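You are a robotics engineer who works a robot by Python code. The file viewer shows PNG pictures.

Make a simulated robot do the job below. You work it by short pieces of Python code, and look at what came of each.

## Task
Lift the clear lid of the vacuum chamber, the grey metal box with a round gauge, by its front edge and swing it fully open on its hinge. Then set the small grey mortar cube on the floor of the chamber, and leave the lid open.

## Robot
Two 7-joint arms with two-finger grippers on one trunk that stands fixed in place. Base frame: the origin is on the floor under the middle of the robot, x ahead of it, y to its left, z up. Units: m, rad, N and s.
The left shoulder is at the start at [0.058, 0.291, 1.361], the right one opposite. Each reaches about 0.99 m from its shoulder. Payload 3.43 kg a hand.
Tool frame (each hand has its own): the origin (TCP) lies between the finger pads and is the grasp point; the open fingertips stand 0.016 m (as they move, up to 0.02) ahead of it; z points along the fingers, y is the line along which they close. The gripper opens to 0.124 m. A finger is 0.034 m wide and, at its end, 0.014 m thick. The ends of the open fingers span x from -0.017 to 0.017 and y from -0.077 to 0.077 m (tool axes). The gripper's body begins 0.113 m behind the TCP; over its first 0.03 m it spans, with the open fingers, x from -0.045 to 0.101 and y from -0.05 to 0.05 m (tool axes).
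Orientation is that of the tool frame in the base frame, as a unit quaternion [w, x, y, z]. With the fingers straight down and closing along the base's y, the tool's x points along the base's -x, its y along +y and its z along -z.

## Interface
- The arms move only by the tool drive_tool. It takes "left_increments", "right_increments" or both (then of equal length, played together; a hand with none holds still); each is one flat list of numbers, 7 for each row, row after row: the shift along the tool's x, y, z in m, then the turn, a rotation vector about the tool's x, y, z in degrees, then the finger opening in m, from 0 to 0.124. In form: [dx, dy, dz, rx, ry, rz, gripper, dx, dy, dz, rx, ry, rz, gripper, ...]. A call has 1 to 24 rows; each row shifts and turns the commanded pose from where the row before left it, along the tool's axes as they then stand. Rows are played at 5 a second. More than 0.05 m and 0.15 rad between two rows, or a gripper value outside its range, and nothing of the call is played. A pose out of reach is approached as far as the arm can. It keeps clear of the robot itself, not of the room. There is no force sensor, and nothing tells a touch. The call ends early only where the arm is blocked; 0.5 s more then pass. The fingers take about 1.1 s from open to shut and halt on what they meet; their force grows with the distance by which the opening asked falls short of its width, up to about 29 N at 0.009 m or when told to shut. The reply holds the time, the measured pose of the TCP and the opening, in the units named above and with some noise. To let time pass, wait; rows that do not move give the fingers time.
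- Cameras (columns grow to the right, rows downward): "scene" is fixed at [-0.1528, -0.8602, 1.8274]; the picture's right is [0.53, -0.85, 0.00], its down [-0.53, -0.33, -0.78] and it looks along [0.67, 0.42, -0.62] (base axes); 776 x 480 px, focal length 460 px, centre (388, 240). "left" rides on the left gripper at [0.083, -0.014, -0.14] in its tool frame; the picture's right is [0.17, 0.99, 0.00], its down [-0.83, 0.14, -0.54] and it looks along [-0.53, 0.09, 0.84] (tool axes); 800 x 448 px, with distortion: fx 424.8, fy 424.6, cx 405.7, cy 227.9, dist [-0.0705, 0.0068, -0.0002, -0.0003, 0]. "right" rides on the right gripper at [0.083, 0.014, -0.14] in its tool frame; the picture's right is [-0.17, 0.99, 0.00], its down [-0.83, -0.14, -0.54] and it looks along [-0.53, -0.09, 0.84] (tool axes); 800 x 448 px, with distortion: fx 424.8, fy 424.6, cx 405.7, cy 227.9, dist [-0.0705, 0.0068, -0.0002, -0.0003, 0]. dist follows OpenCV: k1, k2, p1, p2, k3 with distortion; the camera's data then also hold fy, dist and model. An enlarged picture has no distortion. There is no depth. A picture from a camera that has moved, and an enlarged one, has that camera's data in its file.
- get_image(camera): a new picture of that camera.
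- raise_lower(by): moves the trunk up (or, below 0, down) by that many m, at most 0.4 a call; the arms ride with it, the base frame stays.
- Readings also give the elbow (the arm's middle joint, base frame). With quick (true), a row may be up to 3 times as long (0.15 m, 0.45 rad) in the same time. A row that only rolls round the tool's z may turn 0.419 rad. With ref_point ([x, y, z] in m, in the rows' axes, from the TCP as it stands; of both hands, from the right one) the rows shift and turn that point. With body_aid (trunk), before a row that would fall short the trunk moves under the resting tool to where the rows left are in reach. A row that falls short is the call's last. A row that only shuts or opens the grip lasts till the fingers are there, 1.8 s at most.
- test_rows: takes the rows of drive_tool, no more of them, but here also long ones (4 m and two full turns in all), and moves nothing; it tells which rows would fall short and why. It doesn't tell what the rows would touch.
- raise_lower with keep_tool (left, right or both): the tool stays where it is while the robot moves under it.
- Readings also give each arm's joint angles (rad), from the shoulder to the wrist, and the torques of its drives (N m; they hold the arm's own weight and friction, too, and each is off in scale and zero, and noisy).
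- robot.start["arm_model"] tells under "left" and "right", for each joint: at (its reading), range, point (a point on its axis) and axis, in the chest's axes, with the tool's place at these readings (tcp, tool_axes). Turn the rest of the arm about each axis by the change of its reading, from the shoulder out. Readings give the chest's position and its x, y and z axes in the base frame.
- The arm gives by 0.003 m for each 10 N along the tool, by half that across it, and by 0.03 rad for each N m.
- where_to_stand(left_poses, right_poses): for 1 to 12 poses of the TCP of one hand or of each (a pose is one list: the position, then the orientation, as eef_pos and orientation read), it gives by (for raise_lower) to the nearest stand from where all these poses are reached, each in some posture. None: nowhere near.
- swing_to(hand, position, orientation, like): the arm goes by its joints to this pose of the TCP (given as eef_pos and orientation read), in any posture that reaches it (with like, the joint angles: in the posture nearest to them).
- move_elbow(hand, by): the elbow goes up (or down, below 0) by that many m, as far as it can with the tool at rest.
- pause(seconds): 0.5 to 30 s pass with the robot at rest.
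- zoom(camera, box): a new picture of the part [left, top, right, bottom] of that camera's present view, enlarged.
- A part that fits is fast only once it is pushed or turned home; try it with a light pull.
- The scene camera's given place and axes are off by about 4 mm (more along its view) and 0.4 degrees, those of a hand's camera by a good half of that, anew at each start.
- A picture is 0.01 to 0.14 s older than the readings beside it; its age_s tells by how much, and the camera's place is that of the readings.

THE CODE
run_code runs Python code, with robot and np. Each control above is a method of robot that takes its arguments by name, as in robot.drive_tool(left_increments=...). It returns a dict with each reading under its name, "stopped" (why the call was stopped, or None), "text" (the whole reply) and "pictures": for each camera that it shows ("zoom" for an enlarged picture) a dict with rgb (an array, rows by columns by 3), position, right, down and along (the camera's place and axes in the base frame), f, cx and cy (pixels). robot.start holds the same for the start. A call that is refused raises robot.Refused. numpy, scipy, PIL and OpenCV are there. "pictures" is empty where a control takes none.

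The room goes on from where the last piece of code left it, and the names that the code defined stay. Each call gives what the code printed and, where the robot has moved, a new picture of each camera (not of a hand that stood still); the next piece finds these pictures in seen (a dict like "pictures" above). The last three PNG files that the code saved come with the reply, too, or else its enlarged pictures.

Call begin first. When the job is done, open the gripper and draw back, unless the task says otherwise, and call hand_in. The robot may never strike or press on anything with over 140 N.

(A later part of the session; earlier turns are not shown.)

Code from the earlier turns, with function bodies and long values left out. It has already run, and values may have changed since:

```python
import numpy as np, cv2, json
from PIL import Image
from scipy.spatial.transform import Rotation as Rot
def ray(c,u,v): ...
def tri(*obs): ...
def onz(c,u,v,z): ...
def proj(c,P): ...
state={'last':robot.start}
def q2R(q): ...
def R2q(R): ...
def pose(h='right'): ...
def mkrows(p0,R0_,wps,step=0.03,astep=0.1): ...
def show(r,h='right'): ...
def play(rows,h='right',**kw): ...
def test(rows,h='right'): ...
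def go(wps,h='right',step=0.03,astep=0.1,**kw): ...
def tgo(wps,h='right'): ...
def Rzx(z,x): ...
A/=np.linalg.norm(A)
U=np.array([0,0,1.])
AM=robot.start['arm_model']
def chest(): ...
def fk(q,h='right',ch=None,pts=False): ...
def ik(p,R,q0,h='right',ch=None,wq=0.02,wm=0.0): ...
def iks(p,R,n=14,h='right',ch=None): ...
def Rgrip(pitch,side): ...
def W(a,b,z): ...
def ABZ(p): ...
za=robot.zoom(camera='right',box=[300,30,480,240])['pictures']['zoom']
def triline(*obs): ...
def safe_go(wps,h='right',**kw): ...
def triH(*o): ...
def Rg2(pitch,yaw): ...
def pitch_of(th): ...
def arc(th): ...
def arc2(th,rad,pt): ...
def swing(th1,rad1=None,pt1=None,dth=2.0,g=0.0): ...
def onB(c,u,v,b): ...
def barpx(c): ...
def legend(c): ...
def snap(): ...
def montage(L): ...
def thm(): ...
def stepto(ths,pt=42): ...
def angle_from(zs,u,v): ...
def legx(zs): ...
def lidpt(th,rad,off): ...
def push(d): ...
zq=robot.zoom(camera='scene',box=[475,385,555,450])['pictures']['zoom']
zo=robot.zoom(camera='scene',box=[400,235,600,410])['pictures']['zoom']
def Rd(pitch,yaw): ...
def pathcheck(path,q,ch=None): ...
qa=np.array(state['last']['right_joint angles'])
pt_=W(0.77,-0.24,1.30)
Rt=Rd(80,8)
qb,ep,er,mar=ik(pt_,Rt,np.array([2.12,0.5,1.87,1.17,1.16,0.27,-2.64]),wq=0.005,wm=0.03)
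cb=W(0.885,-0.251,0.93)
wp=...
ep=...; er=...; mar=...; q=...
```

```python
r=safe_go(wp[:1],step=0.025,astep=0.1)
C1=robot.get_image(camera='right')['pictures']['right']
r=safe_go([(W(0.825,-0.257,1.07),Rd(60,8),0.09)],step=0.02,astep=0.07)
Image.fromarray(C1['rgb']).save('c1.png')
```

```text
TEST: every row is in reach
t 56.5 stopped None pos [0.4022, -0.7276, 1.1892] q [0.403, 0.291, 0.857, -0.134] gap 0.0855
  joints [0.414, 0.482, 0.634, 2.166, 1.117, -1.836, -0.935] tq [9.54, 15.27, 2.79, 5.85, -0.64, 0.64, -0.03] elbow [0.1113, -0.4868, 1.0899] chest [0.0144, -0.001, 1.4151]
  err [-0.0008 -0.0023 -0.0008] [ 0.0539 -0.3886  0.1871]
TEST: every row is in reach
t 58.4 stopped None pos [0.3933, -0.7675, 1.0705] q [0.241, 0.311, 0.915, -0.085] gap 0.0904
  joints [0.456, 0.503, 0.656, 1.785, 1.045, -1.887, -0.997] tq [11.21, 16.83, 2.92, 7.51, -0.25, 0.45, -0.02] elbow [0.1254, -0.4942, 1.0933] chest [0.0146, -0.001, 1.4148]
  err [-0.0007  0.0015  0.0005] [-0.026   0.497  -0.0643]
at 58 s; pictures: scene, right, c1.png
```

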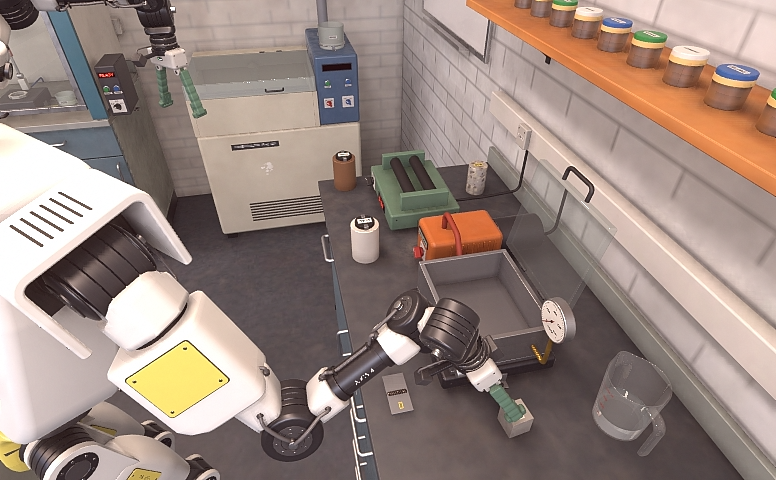

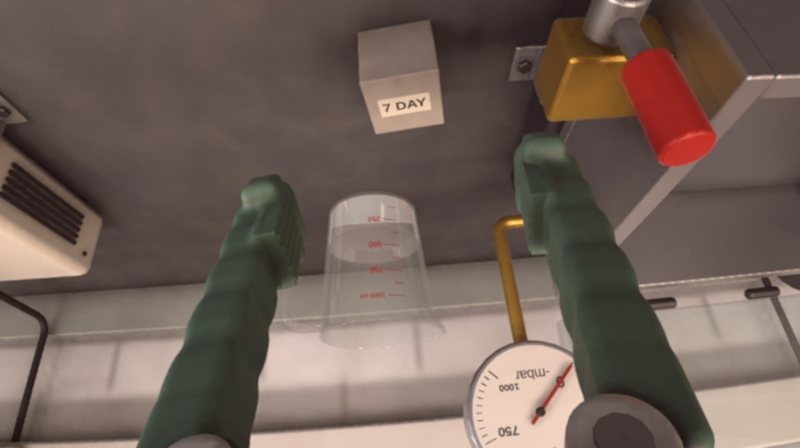

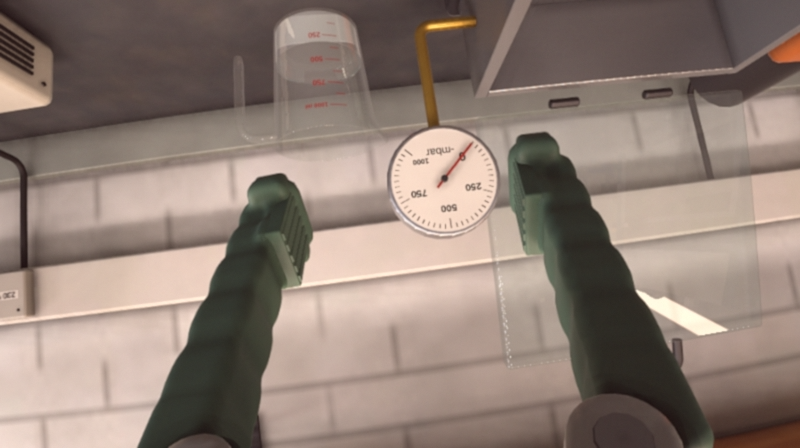

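```python
C2=seen['right']
zz=robot.zoom(camera='right',box=[330,5,480,150])['pictures']['zoom']
for nm,ob in [('FL top',[(zq,283,152),(C2,438,68)]),('RL top',[(zq,430,100),(C2,444,123)]),('RR top',[(zq,528,247),(C2,375,134)]),('FR top',[(zq,379,304),(C2,360,82)]),('FL bot',[(zq,258,244),(C2,430,19)]),('FR bot',[(zq,349,393),(C2,358,33)]),
  ('valve top',[(zo,289,313),(C2,686,149)]),('gauge',[(C1,444,178),(C2,541,411)])]:
    print(nm,triH(*ob))
print('gauge rim',ABZ(tri((C1,444,178),(C2,541,411))[0]), [ABZ((lambda o,d:o+d*(0.958-o@A)/(d@A))(*ray(C1,u,v))) for u,v in [(388,184),(498,180),(444,237),(444,126)]])
```

```text
FL top (array([ 0.8596, -0.2265,  0.9469]), [0.0014, 0.0014])
RL top (array([ 0.9077, -0.22  ,  0.9481]), [0.0019, 0.0019])
RR top (array([ 0.9146, -0.269 ,  0.9479]), [0.0018, 0.0018])
FR top (array([ 0.8678, -0.2748,  0.9453]), [0.0018, 0.0018])
FL bot (array([ 0.8602, -0.226 ,  0.8977]), [0.0017, 0.0017])
FR bot (array([ 0.8674, -0.275 ,  0.898 ]), [0.0018, 0.0018])
valve top (array([ 0.7857, -0.1635,  1.0746]), [0.0003, 0.0003])
gauge (array([ 0.956 , -0.1795,  1.1383]), [0.0011, 0.0011])
gauge rim [ 0.956  -0.1795  1.1383] [array([ 0.958 , -0.2236,  1.138 ]), array([ 0.958 , -0.1384,  1.1452]), array([ 0.958 , -0.1867,  1.184 ]), array([ 0.958 , -0.174 ,  1.0968])]
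at 58 s; pictures: 138_zoom.png
```

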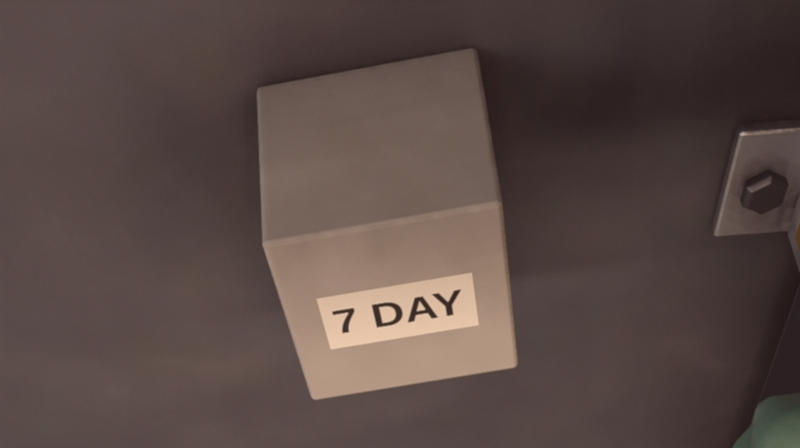

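```python
cb=W(0.8875,-0.2468,0.931);Rc=Rd(75,8)
r=safe_go([(W(0.86,-0.2525,1.02),Rd(69,8),0.085),(cb-0.05*Rc[:,2],Rc,0.085)],step=0.015,astep=0.05)
z=robot.zoom(camera='scene',box=[400,280,600,450])
```

```text
TEST: every row is in reach
t 60.5 stopped None pos [0.4313, -0.8004, 0.9789] q [0.122, 0.321, 0.938, -0.04] gap 0.0852
  joints [0.716, 0.513, 0.648, 1.243, 0.909, -1.716, -1.019] tq [15.66, 16.38, 0.67, 8.69, -0.11, 0.09, 0.01] elbow [0.2048, -0.4974, 1.1299] chest [0.0145, -0.001, 1.4148]
  err [-0.0035 -0.0018 -0.0004] [ 0.2977  0.0776 -0.1916]
at 60 s; pictures: scene, right, 141_zoom.png
```

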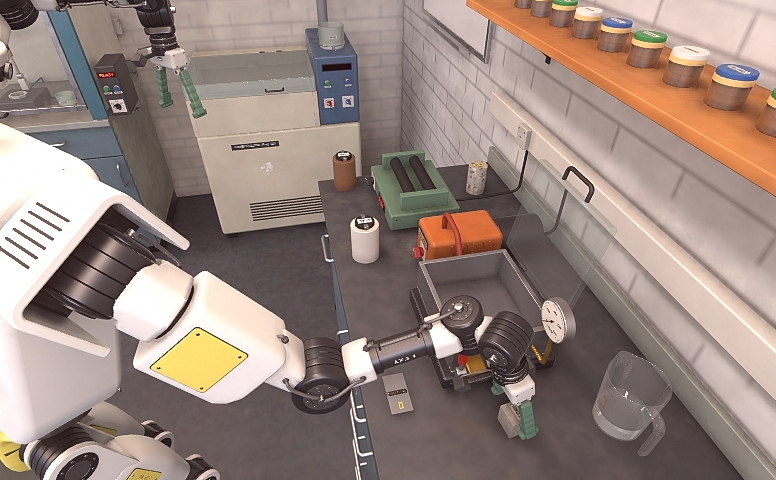

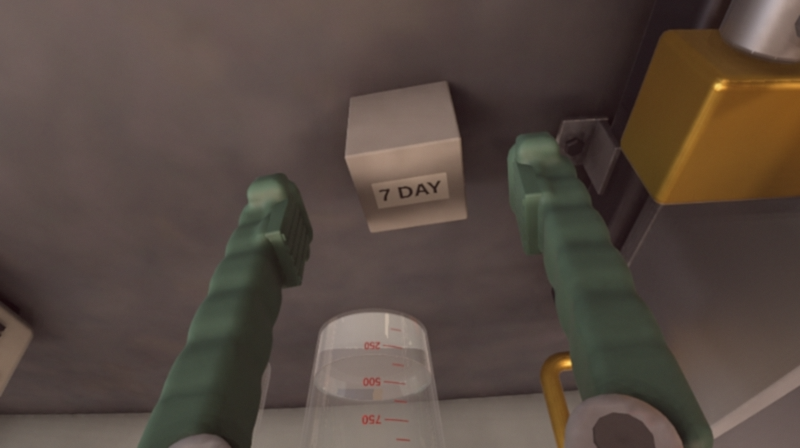

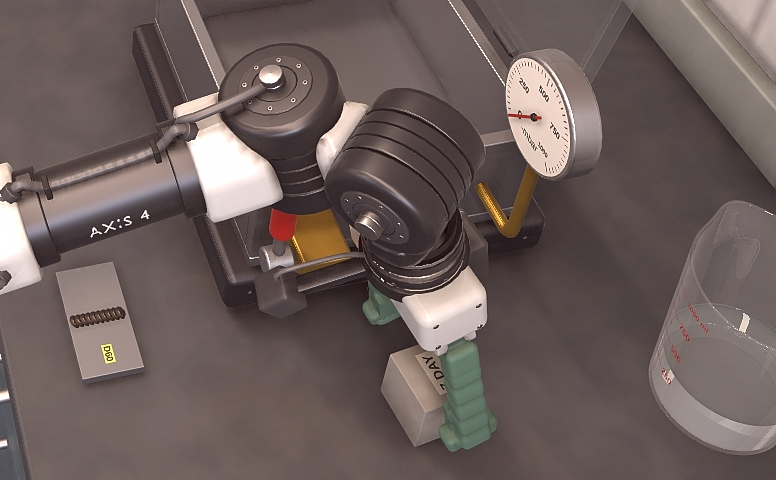

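```python
C3=seen['right'];zw=z['pictures']['zoom']
def axes_at(q,h='right'):
    m=AM[h];cp,cR=chest();R=np.eye(3);out=[]
    for i in range(7):
        ax=np.array(m['axis'][i]);ax/=np.linalg.norm(ax);out.append(cR@R@ax)
        R=R@Rot.from_rotvec(ax*(q[i]-m['at'][i])).as_matrix()
    return out
q=np.array(state['last']['right_joint angles']);P=fk(q,pts=True)[2];ax=axes_at(q)
print('j5',ABZ(P[4]),ABZ(ax[4]),'j6',ABZ(P[5]),ABZ(ax[5]))
for s in (-0.07,-0.06,-0.05,0,0.05,0.06,0.07): print(s,proj(zw,P[4]+s*ax[4]),proj(zw,P[5]+s*ax[5]))
print('px per m',zw['f']/((P[4]-zw['position'])@zw['along']))
q2=ik(cb,Rc,q,wq=0.01)[0];P2=fk(q2,pts=True)[2];print(q2,ABZ(P2[4]),ABZ(axes_at(q2)[4]))
for nm,ob in [('FL top',[(C3,461,137),(C2,438,68)]),('RL top',[(C3,466,218),(C2,444,123)]),('RR top',[(C3,371,233),(C2,375,134)]),('FR top',[(C3,345,156),(C2,360,82)])]:
    print(nm,triH(*ob))
```

```text
j5 [ 0.767  -0.1997  1.1932] [ 0.3396 -0.0756 -0.9376] j6 [ 0.8131 -0.2618  1.215 ] [-0.7448 -0.6304 -0.2189]
-0.07 [[268.4793  54.4819]] [[462.9403  82.6772]]
-0.06 [[272.7311  65.2972]] [[455.6785  94.3709]]
-0.05 [[276.9212  75.9554]] [[448.3307 106.203 ]]
0 [[296.9911 127.0068]] [[410.2485 167.5268]]
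0.05 [[315.7027 174.603 ]] [[369.7722 232.7058]]
0.06 [[319.294  183.7383]] [[361.3696 246.2364]]
0.07 [[322.8374 192.7516]] [[352.8601 259.9393]]
px per m 1566.850343564131
[ 0.7906  0.4448  0.7695  1.1121  0.8116 -1.52   -1.0335] [ 0.7747 -0.193   1.1609] [ 0.2251  0.0757 -0.9714]
FL top (array([ 0.8595, -0.2259,  0.9486]), [0.0002, 0.0002])
RL top (array([ 0.9103, -0.219 ,  0.9469]), [0.0008, 0.0008])
RR top (array([ 0.9123, -0.2676,  0.9515]), [0.0002, 0.0002])
FR top (array([ 0.8613, -0.2735,  0.9548]), [0.0003, 0.0003])
at 60 s; pictures: none, as the robot has not moved
```

```python
Rc=Rd(80,8);cb=W(0.8875,-0.2462,0.932)
q2=ik(cb,Rc,q,wq=0.01)[0];P2=fk(q2,pts=True)[2];print(q2,ABZ(P2[4]),ABZ(axes_at(q2)[4]))
r=safe_go([(cb-0.025*Rc[:,2],Rc,0.08),(cb,Rc,0.08)],step=0.008,astep=0.03)
z=robot.zoom(camera='scene',box=[400,280,600,450])
```

```text
[ 0.8227  0.5074  0.6855  1.001   0.8143 -1.5758 -0.9879] [ 0.7929 -0.1917  1.1651] [ 0.1752  0.0205 -0.9843]
TEST: every row is in reach
t 62.4 stopped None pos [0.4484, -0.8063, 0.9319] q [0.085, 0.322, 0.943, -0.027] gap 0.0799
  joints [0.845, 0.508, 0.693, 0.97, 0.84, -1.55, -1.021] tq [17.93, 15.92, -0.46, 9.01, -0.06, 0.22, -0.07] elbow [0.2366, -0.4979, 1.1573] chest [0.0139, -0.0003, 1.4164]
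  err [ 0.0029 -0.0002 -0.0001] [ 0.0348 -0.3129 -0.1199]
at 62 s; pictures: scene, right, 145_zoom.png
```

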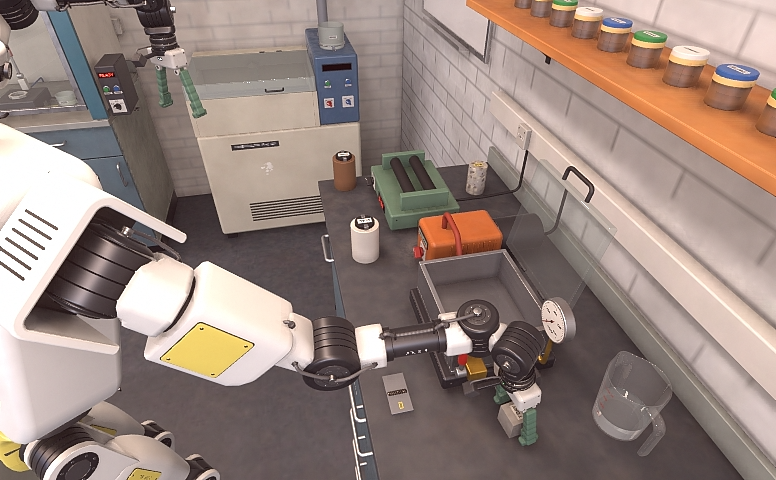

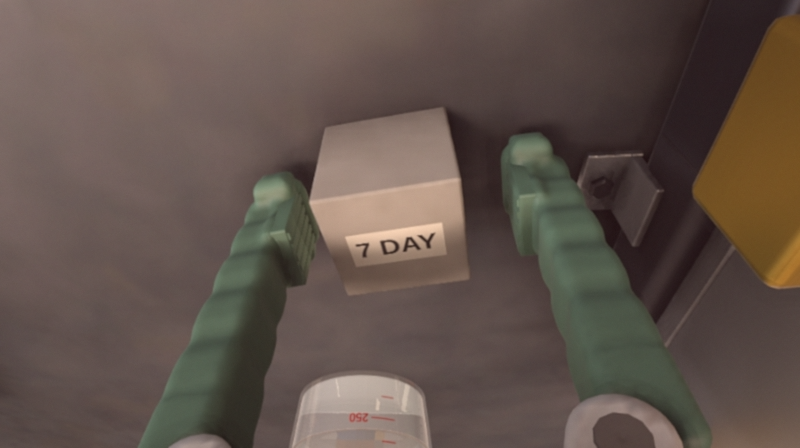

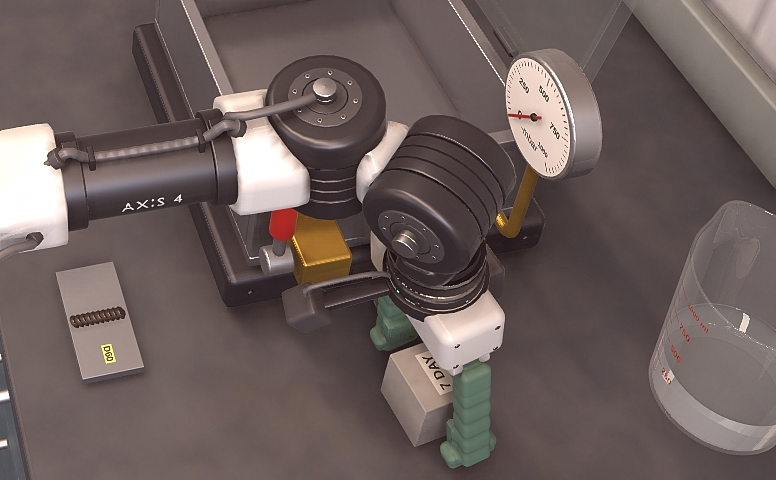

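```python
r=play([[0.001,-0.003,0,0,0,0,0.08],[0,0,0,0,0,0,0.06],[0,0,0,0,0,0,0.03],[0,0,0,0,0,0,0.03]])
pg,Rg_=pose();print(ABZ(pg))
G0=robot.get_image(camera='right')['pictures']['right']
r=safe_go([(pg+0.03*U,Rg_,0.03)],step=0.008)
Image.fromarray(G0['rgb']).save('g0.png')
```

```text
t 63.9 stopped None pos [0.4453, -0.8081, 0.9328] q [0.084, 0.322, 0.943, -0.028] gap 0.0499
  joints [0.841, 0.51, 0.698, 0.974, 0.84, -1.552, -1.023] tq [17.87, 16.23, -0.74, 8.66, -0.07, 0.05, -0.02] elbow [0.2354, -0.4995, 1.1557] chest [0.0139, -0.0003, 1.4164]
[ 0.8888 -0.2478  0.9328]
TEST: every row is in reach
t 65.1 stopped None pos [0.4436, -0.808, 0.9629] q [0.084, 0.322, 0.943, -0.028] gap 0.0499
  joints [0.815, 0.546, 0.62, 1.044, 0.878, -1.665, -1.007] tq [18.91, 18.19, 0.34, 9.42, -0.15, 0.27, -0.03] elbow [0.2249, -0.5064, 1.1556] chest [0.014, -0.0006, 1.4164]
  err [-0.0017  0.0001  0.0001] [0. 0. 0.]
at 65 s; pictures: scene, right, g0.png
```

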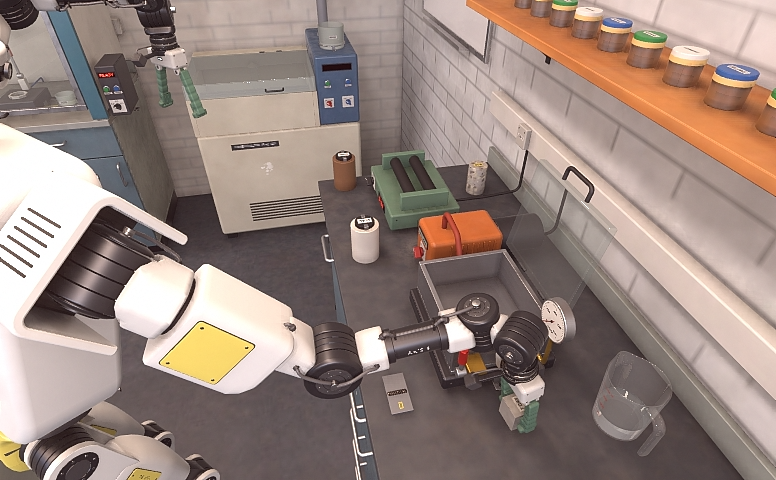

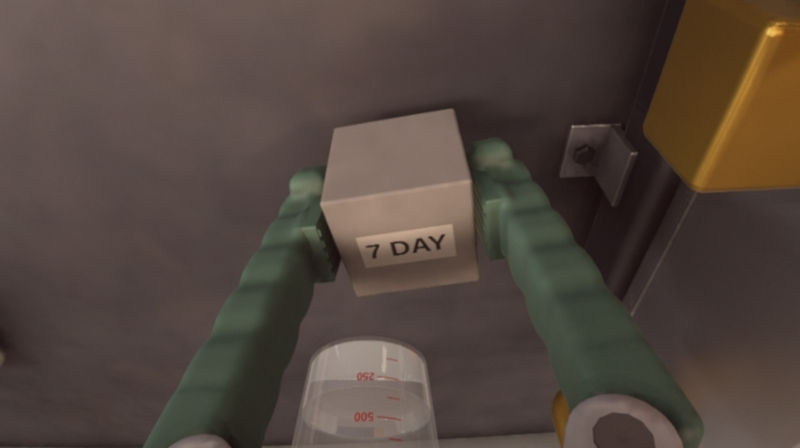

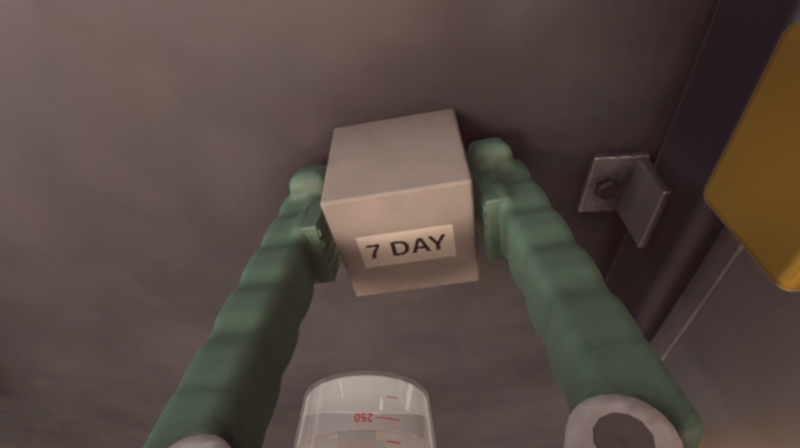

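```python
wp=[(W(0.88,-0.25,1.03),Rd(67,8),0.03),(W(0.868,-0.25,1.135),Rd(50,8),0.03)]
r=safe_go(wp,step=0.015,astep=0.05)
if r and not r['stopped'] and np.linalg.norm(pose()[0]-wp[-1][0])<0.008:
    r=safe_go([(W(0.868,-0.08,1.135),Rd(50,8),0.03),(W(0.89,0.01,1.125),Rd(55,4),0.03)],step=0.02,astep=0.05)
```

```text
TEST: every row is in reach
t 68.2 stopped None pos [0.4307, -0.7947, 1.1339] q [0.323, 0.303, 0.889, -0.112] gap 0.0499
  joints [0.627, 0.475, 0.707, 1.782, 1.025, -1.77, -1.094] tq [15.73, 16.92, 1.52, 7.84, -0.62, 0.69, -0.09] elbow [0.1793, -0.4862, 1.1103] chest [0.014, -0.0004, 1.4164]
  err [ 0.0016  0.0001 -0.0011] [-0.1554  0.1177 -0.1452]
TEST: every row is in reach
t 71.4 stopped None pos [0.6308, -0.6282, 1.1266] q [0.281, 0.335, 0.893, -0.107] gap 0.0499
  joints [0.867, 0.518, -0.096, 1.536, 1.047, -1.728, -0.394] tq [23.13, 11.15, 5.07, 8.02, -0.27, 1.1, -0.01] elbow [0.2541, -0.479, 1.1555] chest [0.0147, -0.0001, 1.4172]
  err [0.0006 0.0003 0.0016] [-0.1187  0.1107  0.39  ]
at 71 s; pictures: scene, right
```

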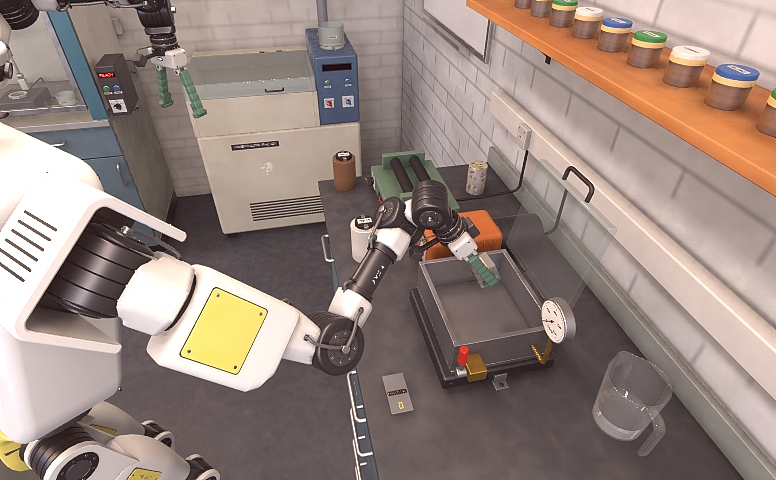

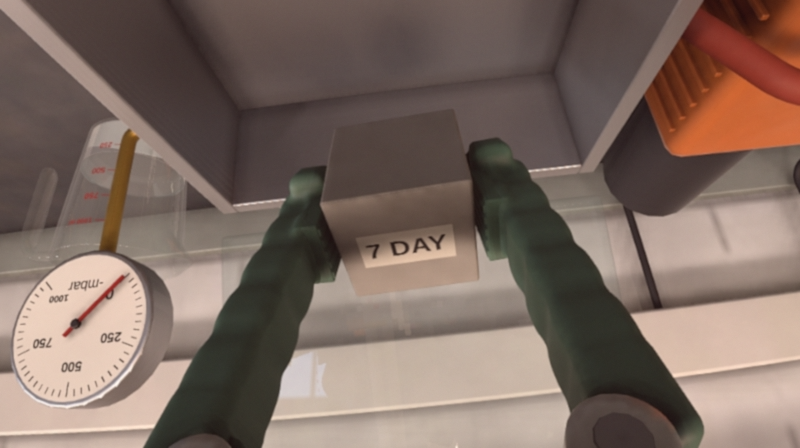

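```python
D1=seen['right']
print('floor RL',triH((zo,383,114),(D1,553,72)),triH((zo,383,114),(D1,553,72),(za,592,345)))
def onA(c,u,v,a):
    o,d=ray(c,u,v);return ABZ(o+d*(a-o@A)/(d@A))
print('rim RL',triH((zo,395,46),(D1,581,165)))
print(onA(D1,553,72,1.008),onA(D1,240,110,1.008),onA(D1,581,165,1.008),onA(D1,233,204,1.008))
Rpl=Rot.from_rotvec(U*np.radians(-8)).as_matrix()@Rg_
r=safe_go([(W(0.905,0.01,1.06),Rd(72,1),0.03),(W(0.91,0.01,1.02),Rpl,0.03)],step=0.012,astep=0.045)
z=robot.zoom(camera='scene',box=[400,200,600,380])
```

```text
floor RL (array([1.0065, 0.1376, 0.9598]), [0.0012, 0.0012]) (array([1.0051, 0.1367, 0.9636]), [0.0031, 0.0011, 0.0037])
rim RL (array([1.0039, 0.1366, 1.0489]), [0.0001, 0.0001])
[1.008  0.1387 0.9597] [ 1.008  -0.1155  0.9623] [1.008  0.1386 1.0467] [ 1.008  -0.1148  1.0475]
TEST: every row is in reach
t 74.0 stopped None pos [0.6424, -0.6407, 1.02] q [0.084, 0.385, 0.918, -0.034] gap 0.0499
  joints [1.134, 0.384, 0.126, 0.86, 0.873, -1.66, -0.438] tq [27.98, 8.42, 0.71, 9.48, 0.02, 0.27, -0.07] elbow [0.3287, -0.4354, 1.2102] chest [0.0144, -0.0006, 1.4173]
  err [-0.0018  0.0021  0.    ] [-0.1373 -0.2123  0.2057]
at 74 s; pictures: scene, right, 159_zoom.png
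```

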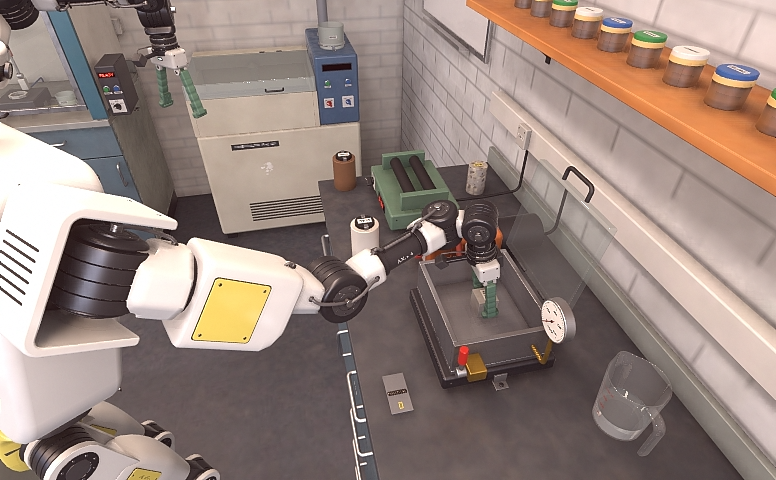

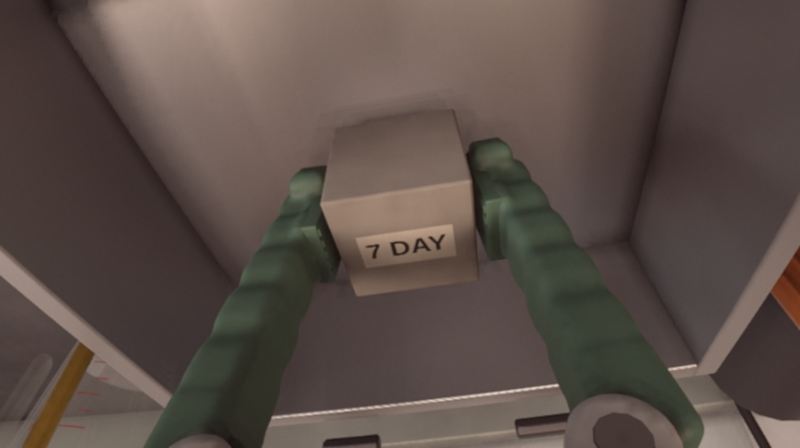

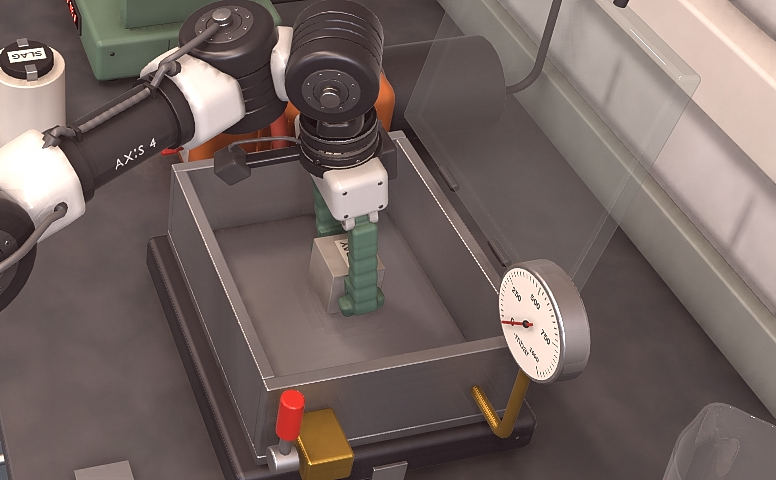

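```python
dn=Rpl.T@(-U)
r=play([[*map(float,dn*0.005),0,0,0,0.03]]*3)
zc_=1.02-0.015;t0_=np.array(r['right_joint torques'])
for i in range(9):
    r=robot.drive_tool(right_increments=[*map(float,dn*0.002),0,0,0,0.03]);state['last']=r;zc_-=0.002
    tq=np.array(r['right_joint torques']);print(round(zc_,4),r['right_eef_pos'],tq,r['stopped'])
    if t0_[0]-tq[0]>4 or r['stopped']: break
z=robot.zoom(camera='scene',box=[440,260,530,340])
```

```text
t 75.1 stopped None pos [0.643, -0.6402, 1.0035] q [0.085, 0.385, 0.918, -0.035] gap 0.0499
  joints [1.126, 0.365, 0.162, 0.84, 0.853, -1.611, -0.435] tq [28.92, 8.96, 0.82, 9.32, -0.15, 0.45, 0.02] elbow [0.3291, -0.4346, 1.2068] chest [0.0142, -0.0005, 1.4173]
1.003 [0.6433, -0.6403, 1.002] [27.92  8.49  0.25  9.85 -0.01  0.35  0.  ] None
1.001 [0.6432, -0.6411, 1.0003] [28.45  8.72  0.22  9.87 -0.03  0.29 -0.02] None
0.999 [0.6427, -0.6411, 0.9974] [28.25  8.37  0.22 10.09 -0.02  0.33 -0.02] None
0.997 [0.6438, -0.6413, 0.9959] [28.69  8.61  0.52  9.48 -0.14  0.39 -0.01] None
0.995 [0.6421, -0.6419, 0.9942] [28.18  8.39  0.16  9.21 -0.14  0.3   0.02] None
0.993 [0.6422, -0.6419, 0.9941] [26.39  7.57  0.78  8.14 -0.04  0.15 -0.04] None
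0.991 [0.6422, -0.6419, 0.9941] [23.62  6.77  0.62  7.35 -0.02  0.09 -0.06] None
at 79 s; pictures: scene, right, 169_zoom.png
```

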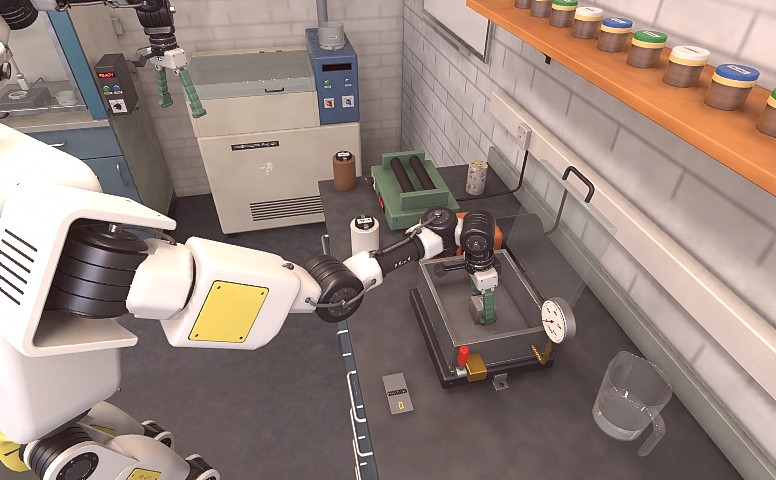

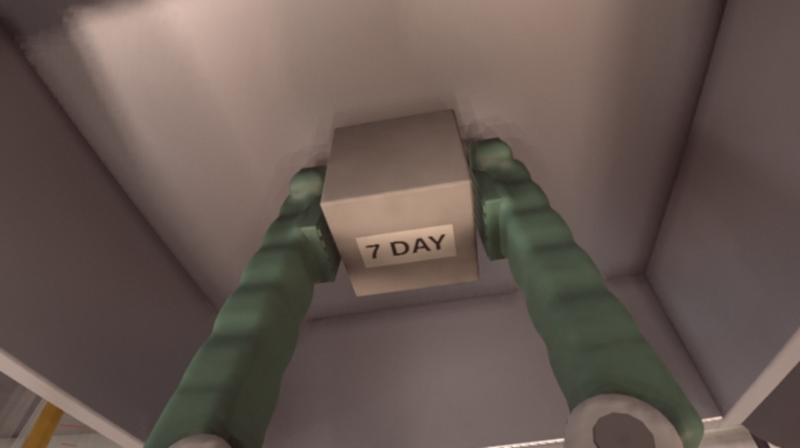

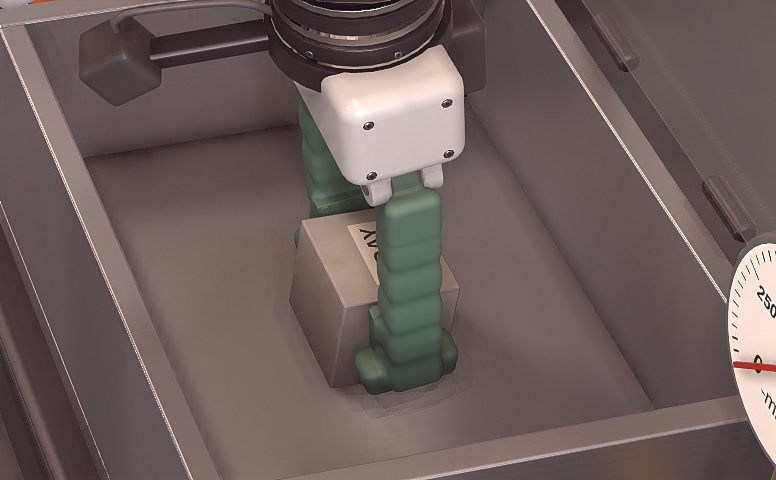

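```python
r=play([[*map(float,-dn*0.002),0,0,0,0.03],[0,0,0,0,0,0,0.06],[0,0,0,0,0,0,0.085],[0,0,0,0,0,0,0.085]])
r=safe_go([(W(0.905,0.01,1.03),Rpl,0.085),(W(0.895,0.01,1.075),Rd(68,0),0.085),(W(0.875,0.01,1.14),Rd(52,0),0.085)],step=0.015,astep=0.06)
E1=robot.get_image(camera='right')['pictures']['right']
r=safe_go([(W(0.74,0.0,1.19),Rd(32,0),0.11)],step=0.02,astep=0.06)
r=robot.pause(seconds=3);state['last']=r
zs=robot.zoom(camera='scene',box=[540,160,640,240])['pictures']['zoom'];print('lid mark',legx(zs))
zf=robot.zoom(camera='scene',box=[380,150,660,450])['pictures']['zoom']
zg=robot.zoom(camera='scene',box=[420,245,560,395])['pictures']['zoom']
```

```text
t 80.2 stopped None pos [0.6417, -0.6409, 0.9917] q [0.082, 0.387, 0.918, -0.034] gap 0.0847
  joints [1.129, 0.353, 0.192, 0.806, 0.833, -1.571, -0.422] tq [26.63, 8.64, 0.34, 8.55, -0.07, 0.23, -0.03] elbow [0.3305, -0.431, 1.208] chest [0.0134, -0.0012, 1.4165]
TEST: every row is in reach
t 83.1 stopped None pos [0.6199, -0.6183, 1.1396] q [0.301, 0.366, 0.872, -0.126] gap 0.0847
  joints [0.869, 0.634, -0.293, 1.606, 1.169, -1.789, -0.258] tq [21.44, 10.96, 6.77, 5.91, -0.18, 0.84, -0.06] elbow [0.2417, -0.5093, 1.1724] chest [0.0134, -0.0011, 1.4163]
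  err [ 0.0002 -0.0005 -0.0004] [-0.0289 -0.0755  0.0409]
TEST: every row is in reach
t 85.2 stopped None pos [0.5179, -0.5283, 1.1908] q [0.447, 0.338, 0.807, -0.188] gap 0.1102
  joints [0.895, 1.189, -0.965, 2.295, 0.688, -1.82, 0.991] tq [13.39, 11.87, 10.19, 3.07, 0.85, 0.48, -0.06] elbow [0.1486, -0.6391, 1.2864] chest [0.0139, -0.0011, 1.4163]
  err [-0.0002  0.0001  0.0008] [-0.0467  0.0552  0.076 ]
lid mark 373.3
at 88 s; pictures: scene, right, 178_zoom.png, 179_zoom.png, 180_zoom.png
```

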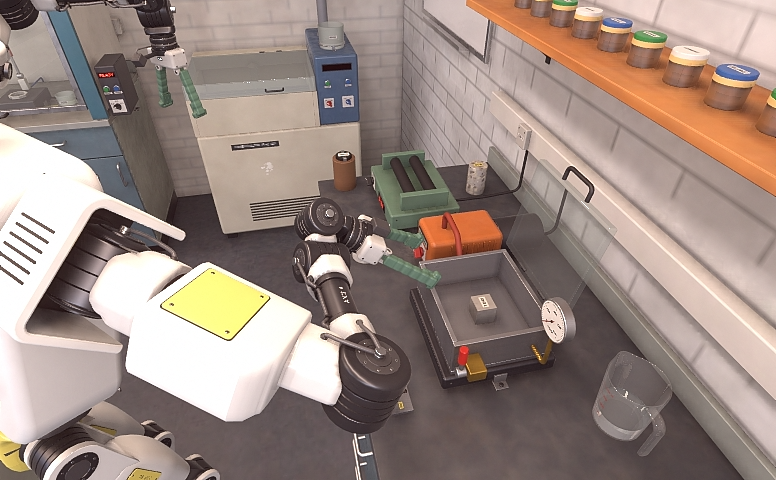

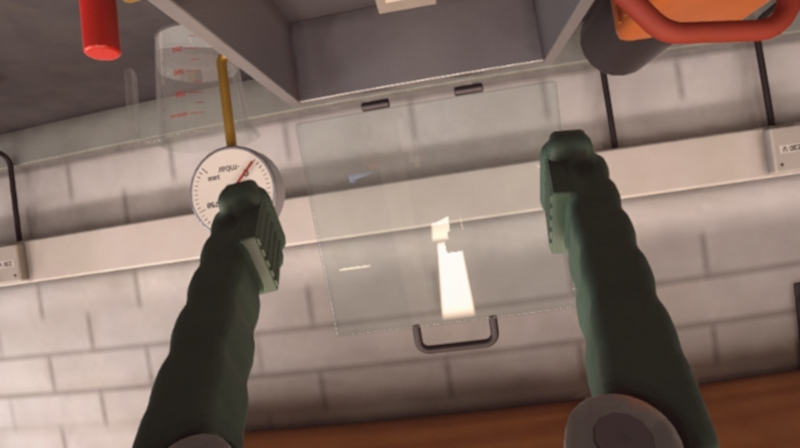

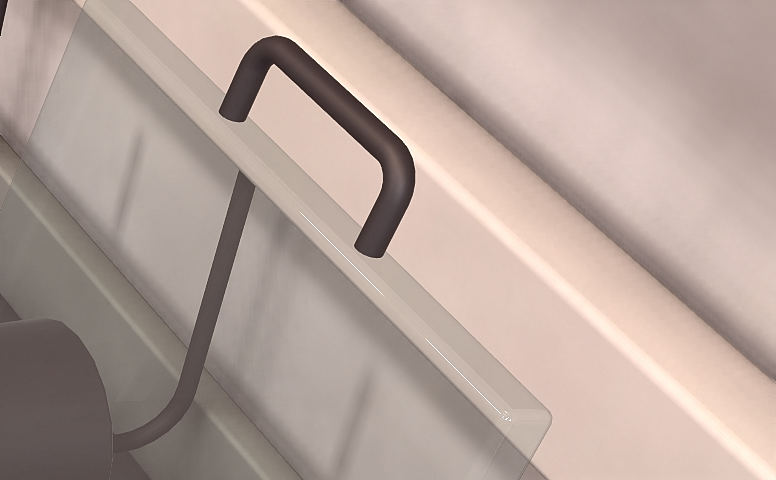

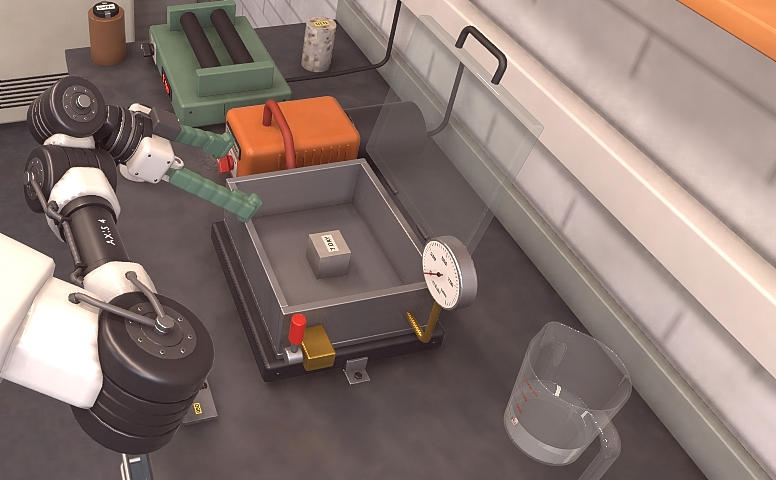

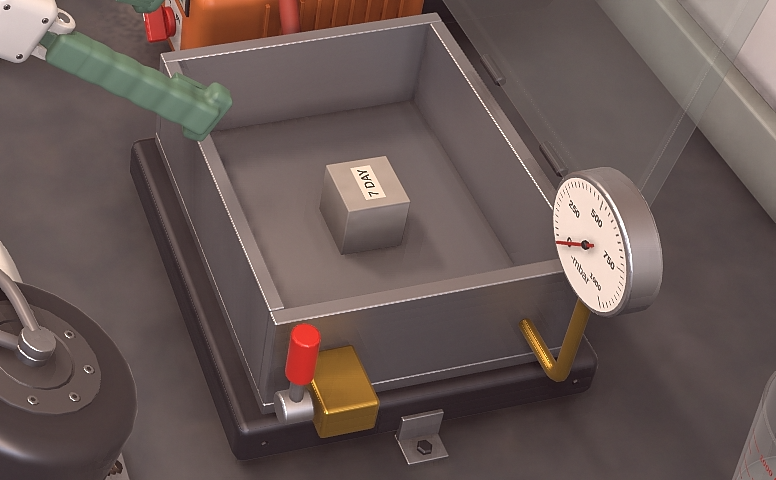

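Request:
hand_in()

```text
Handed in.
```

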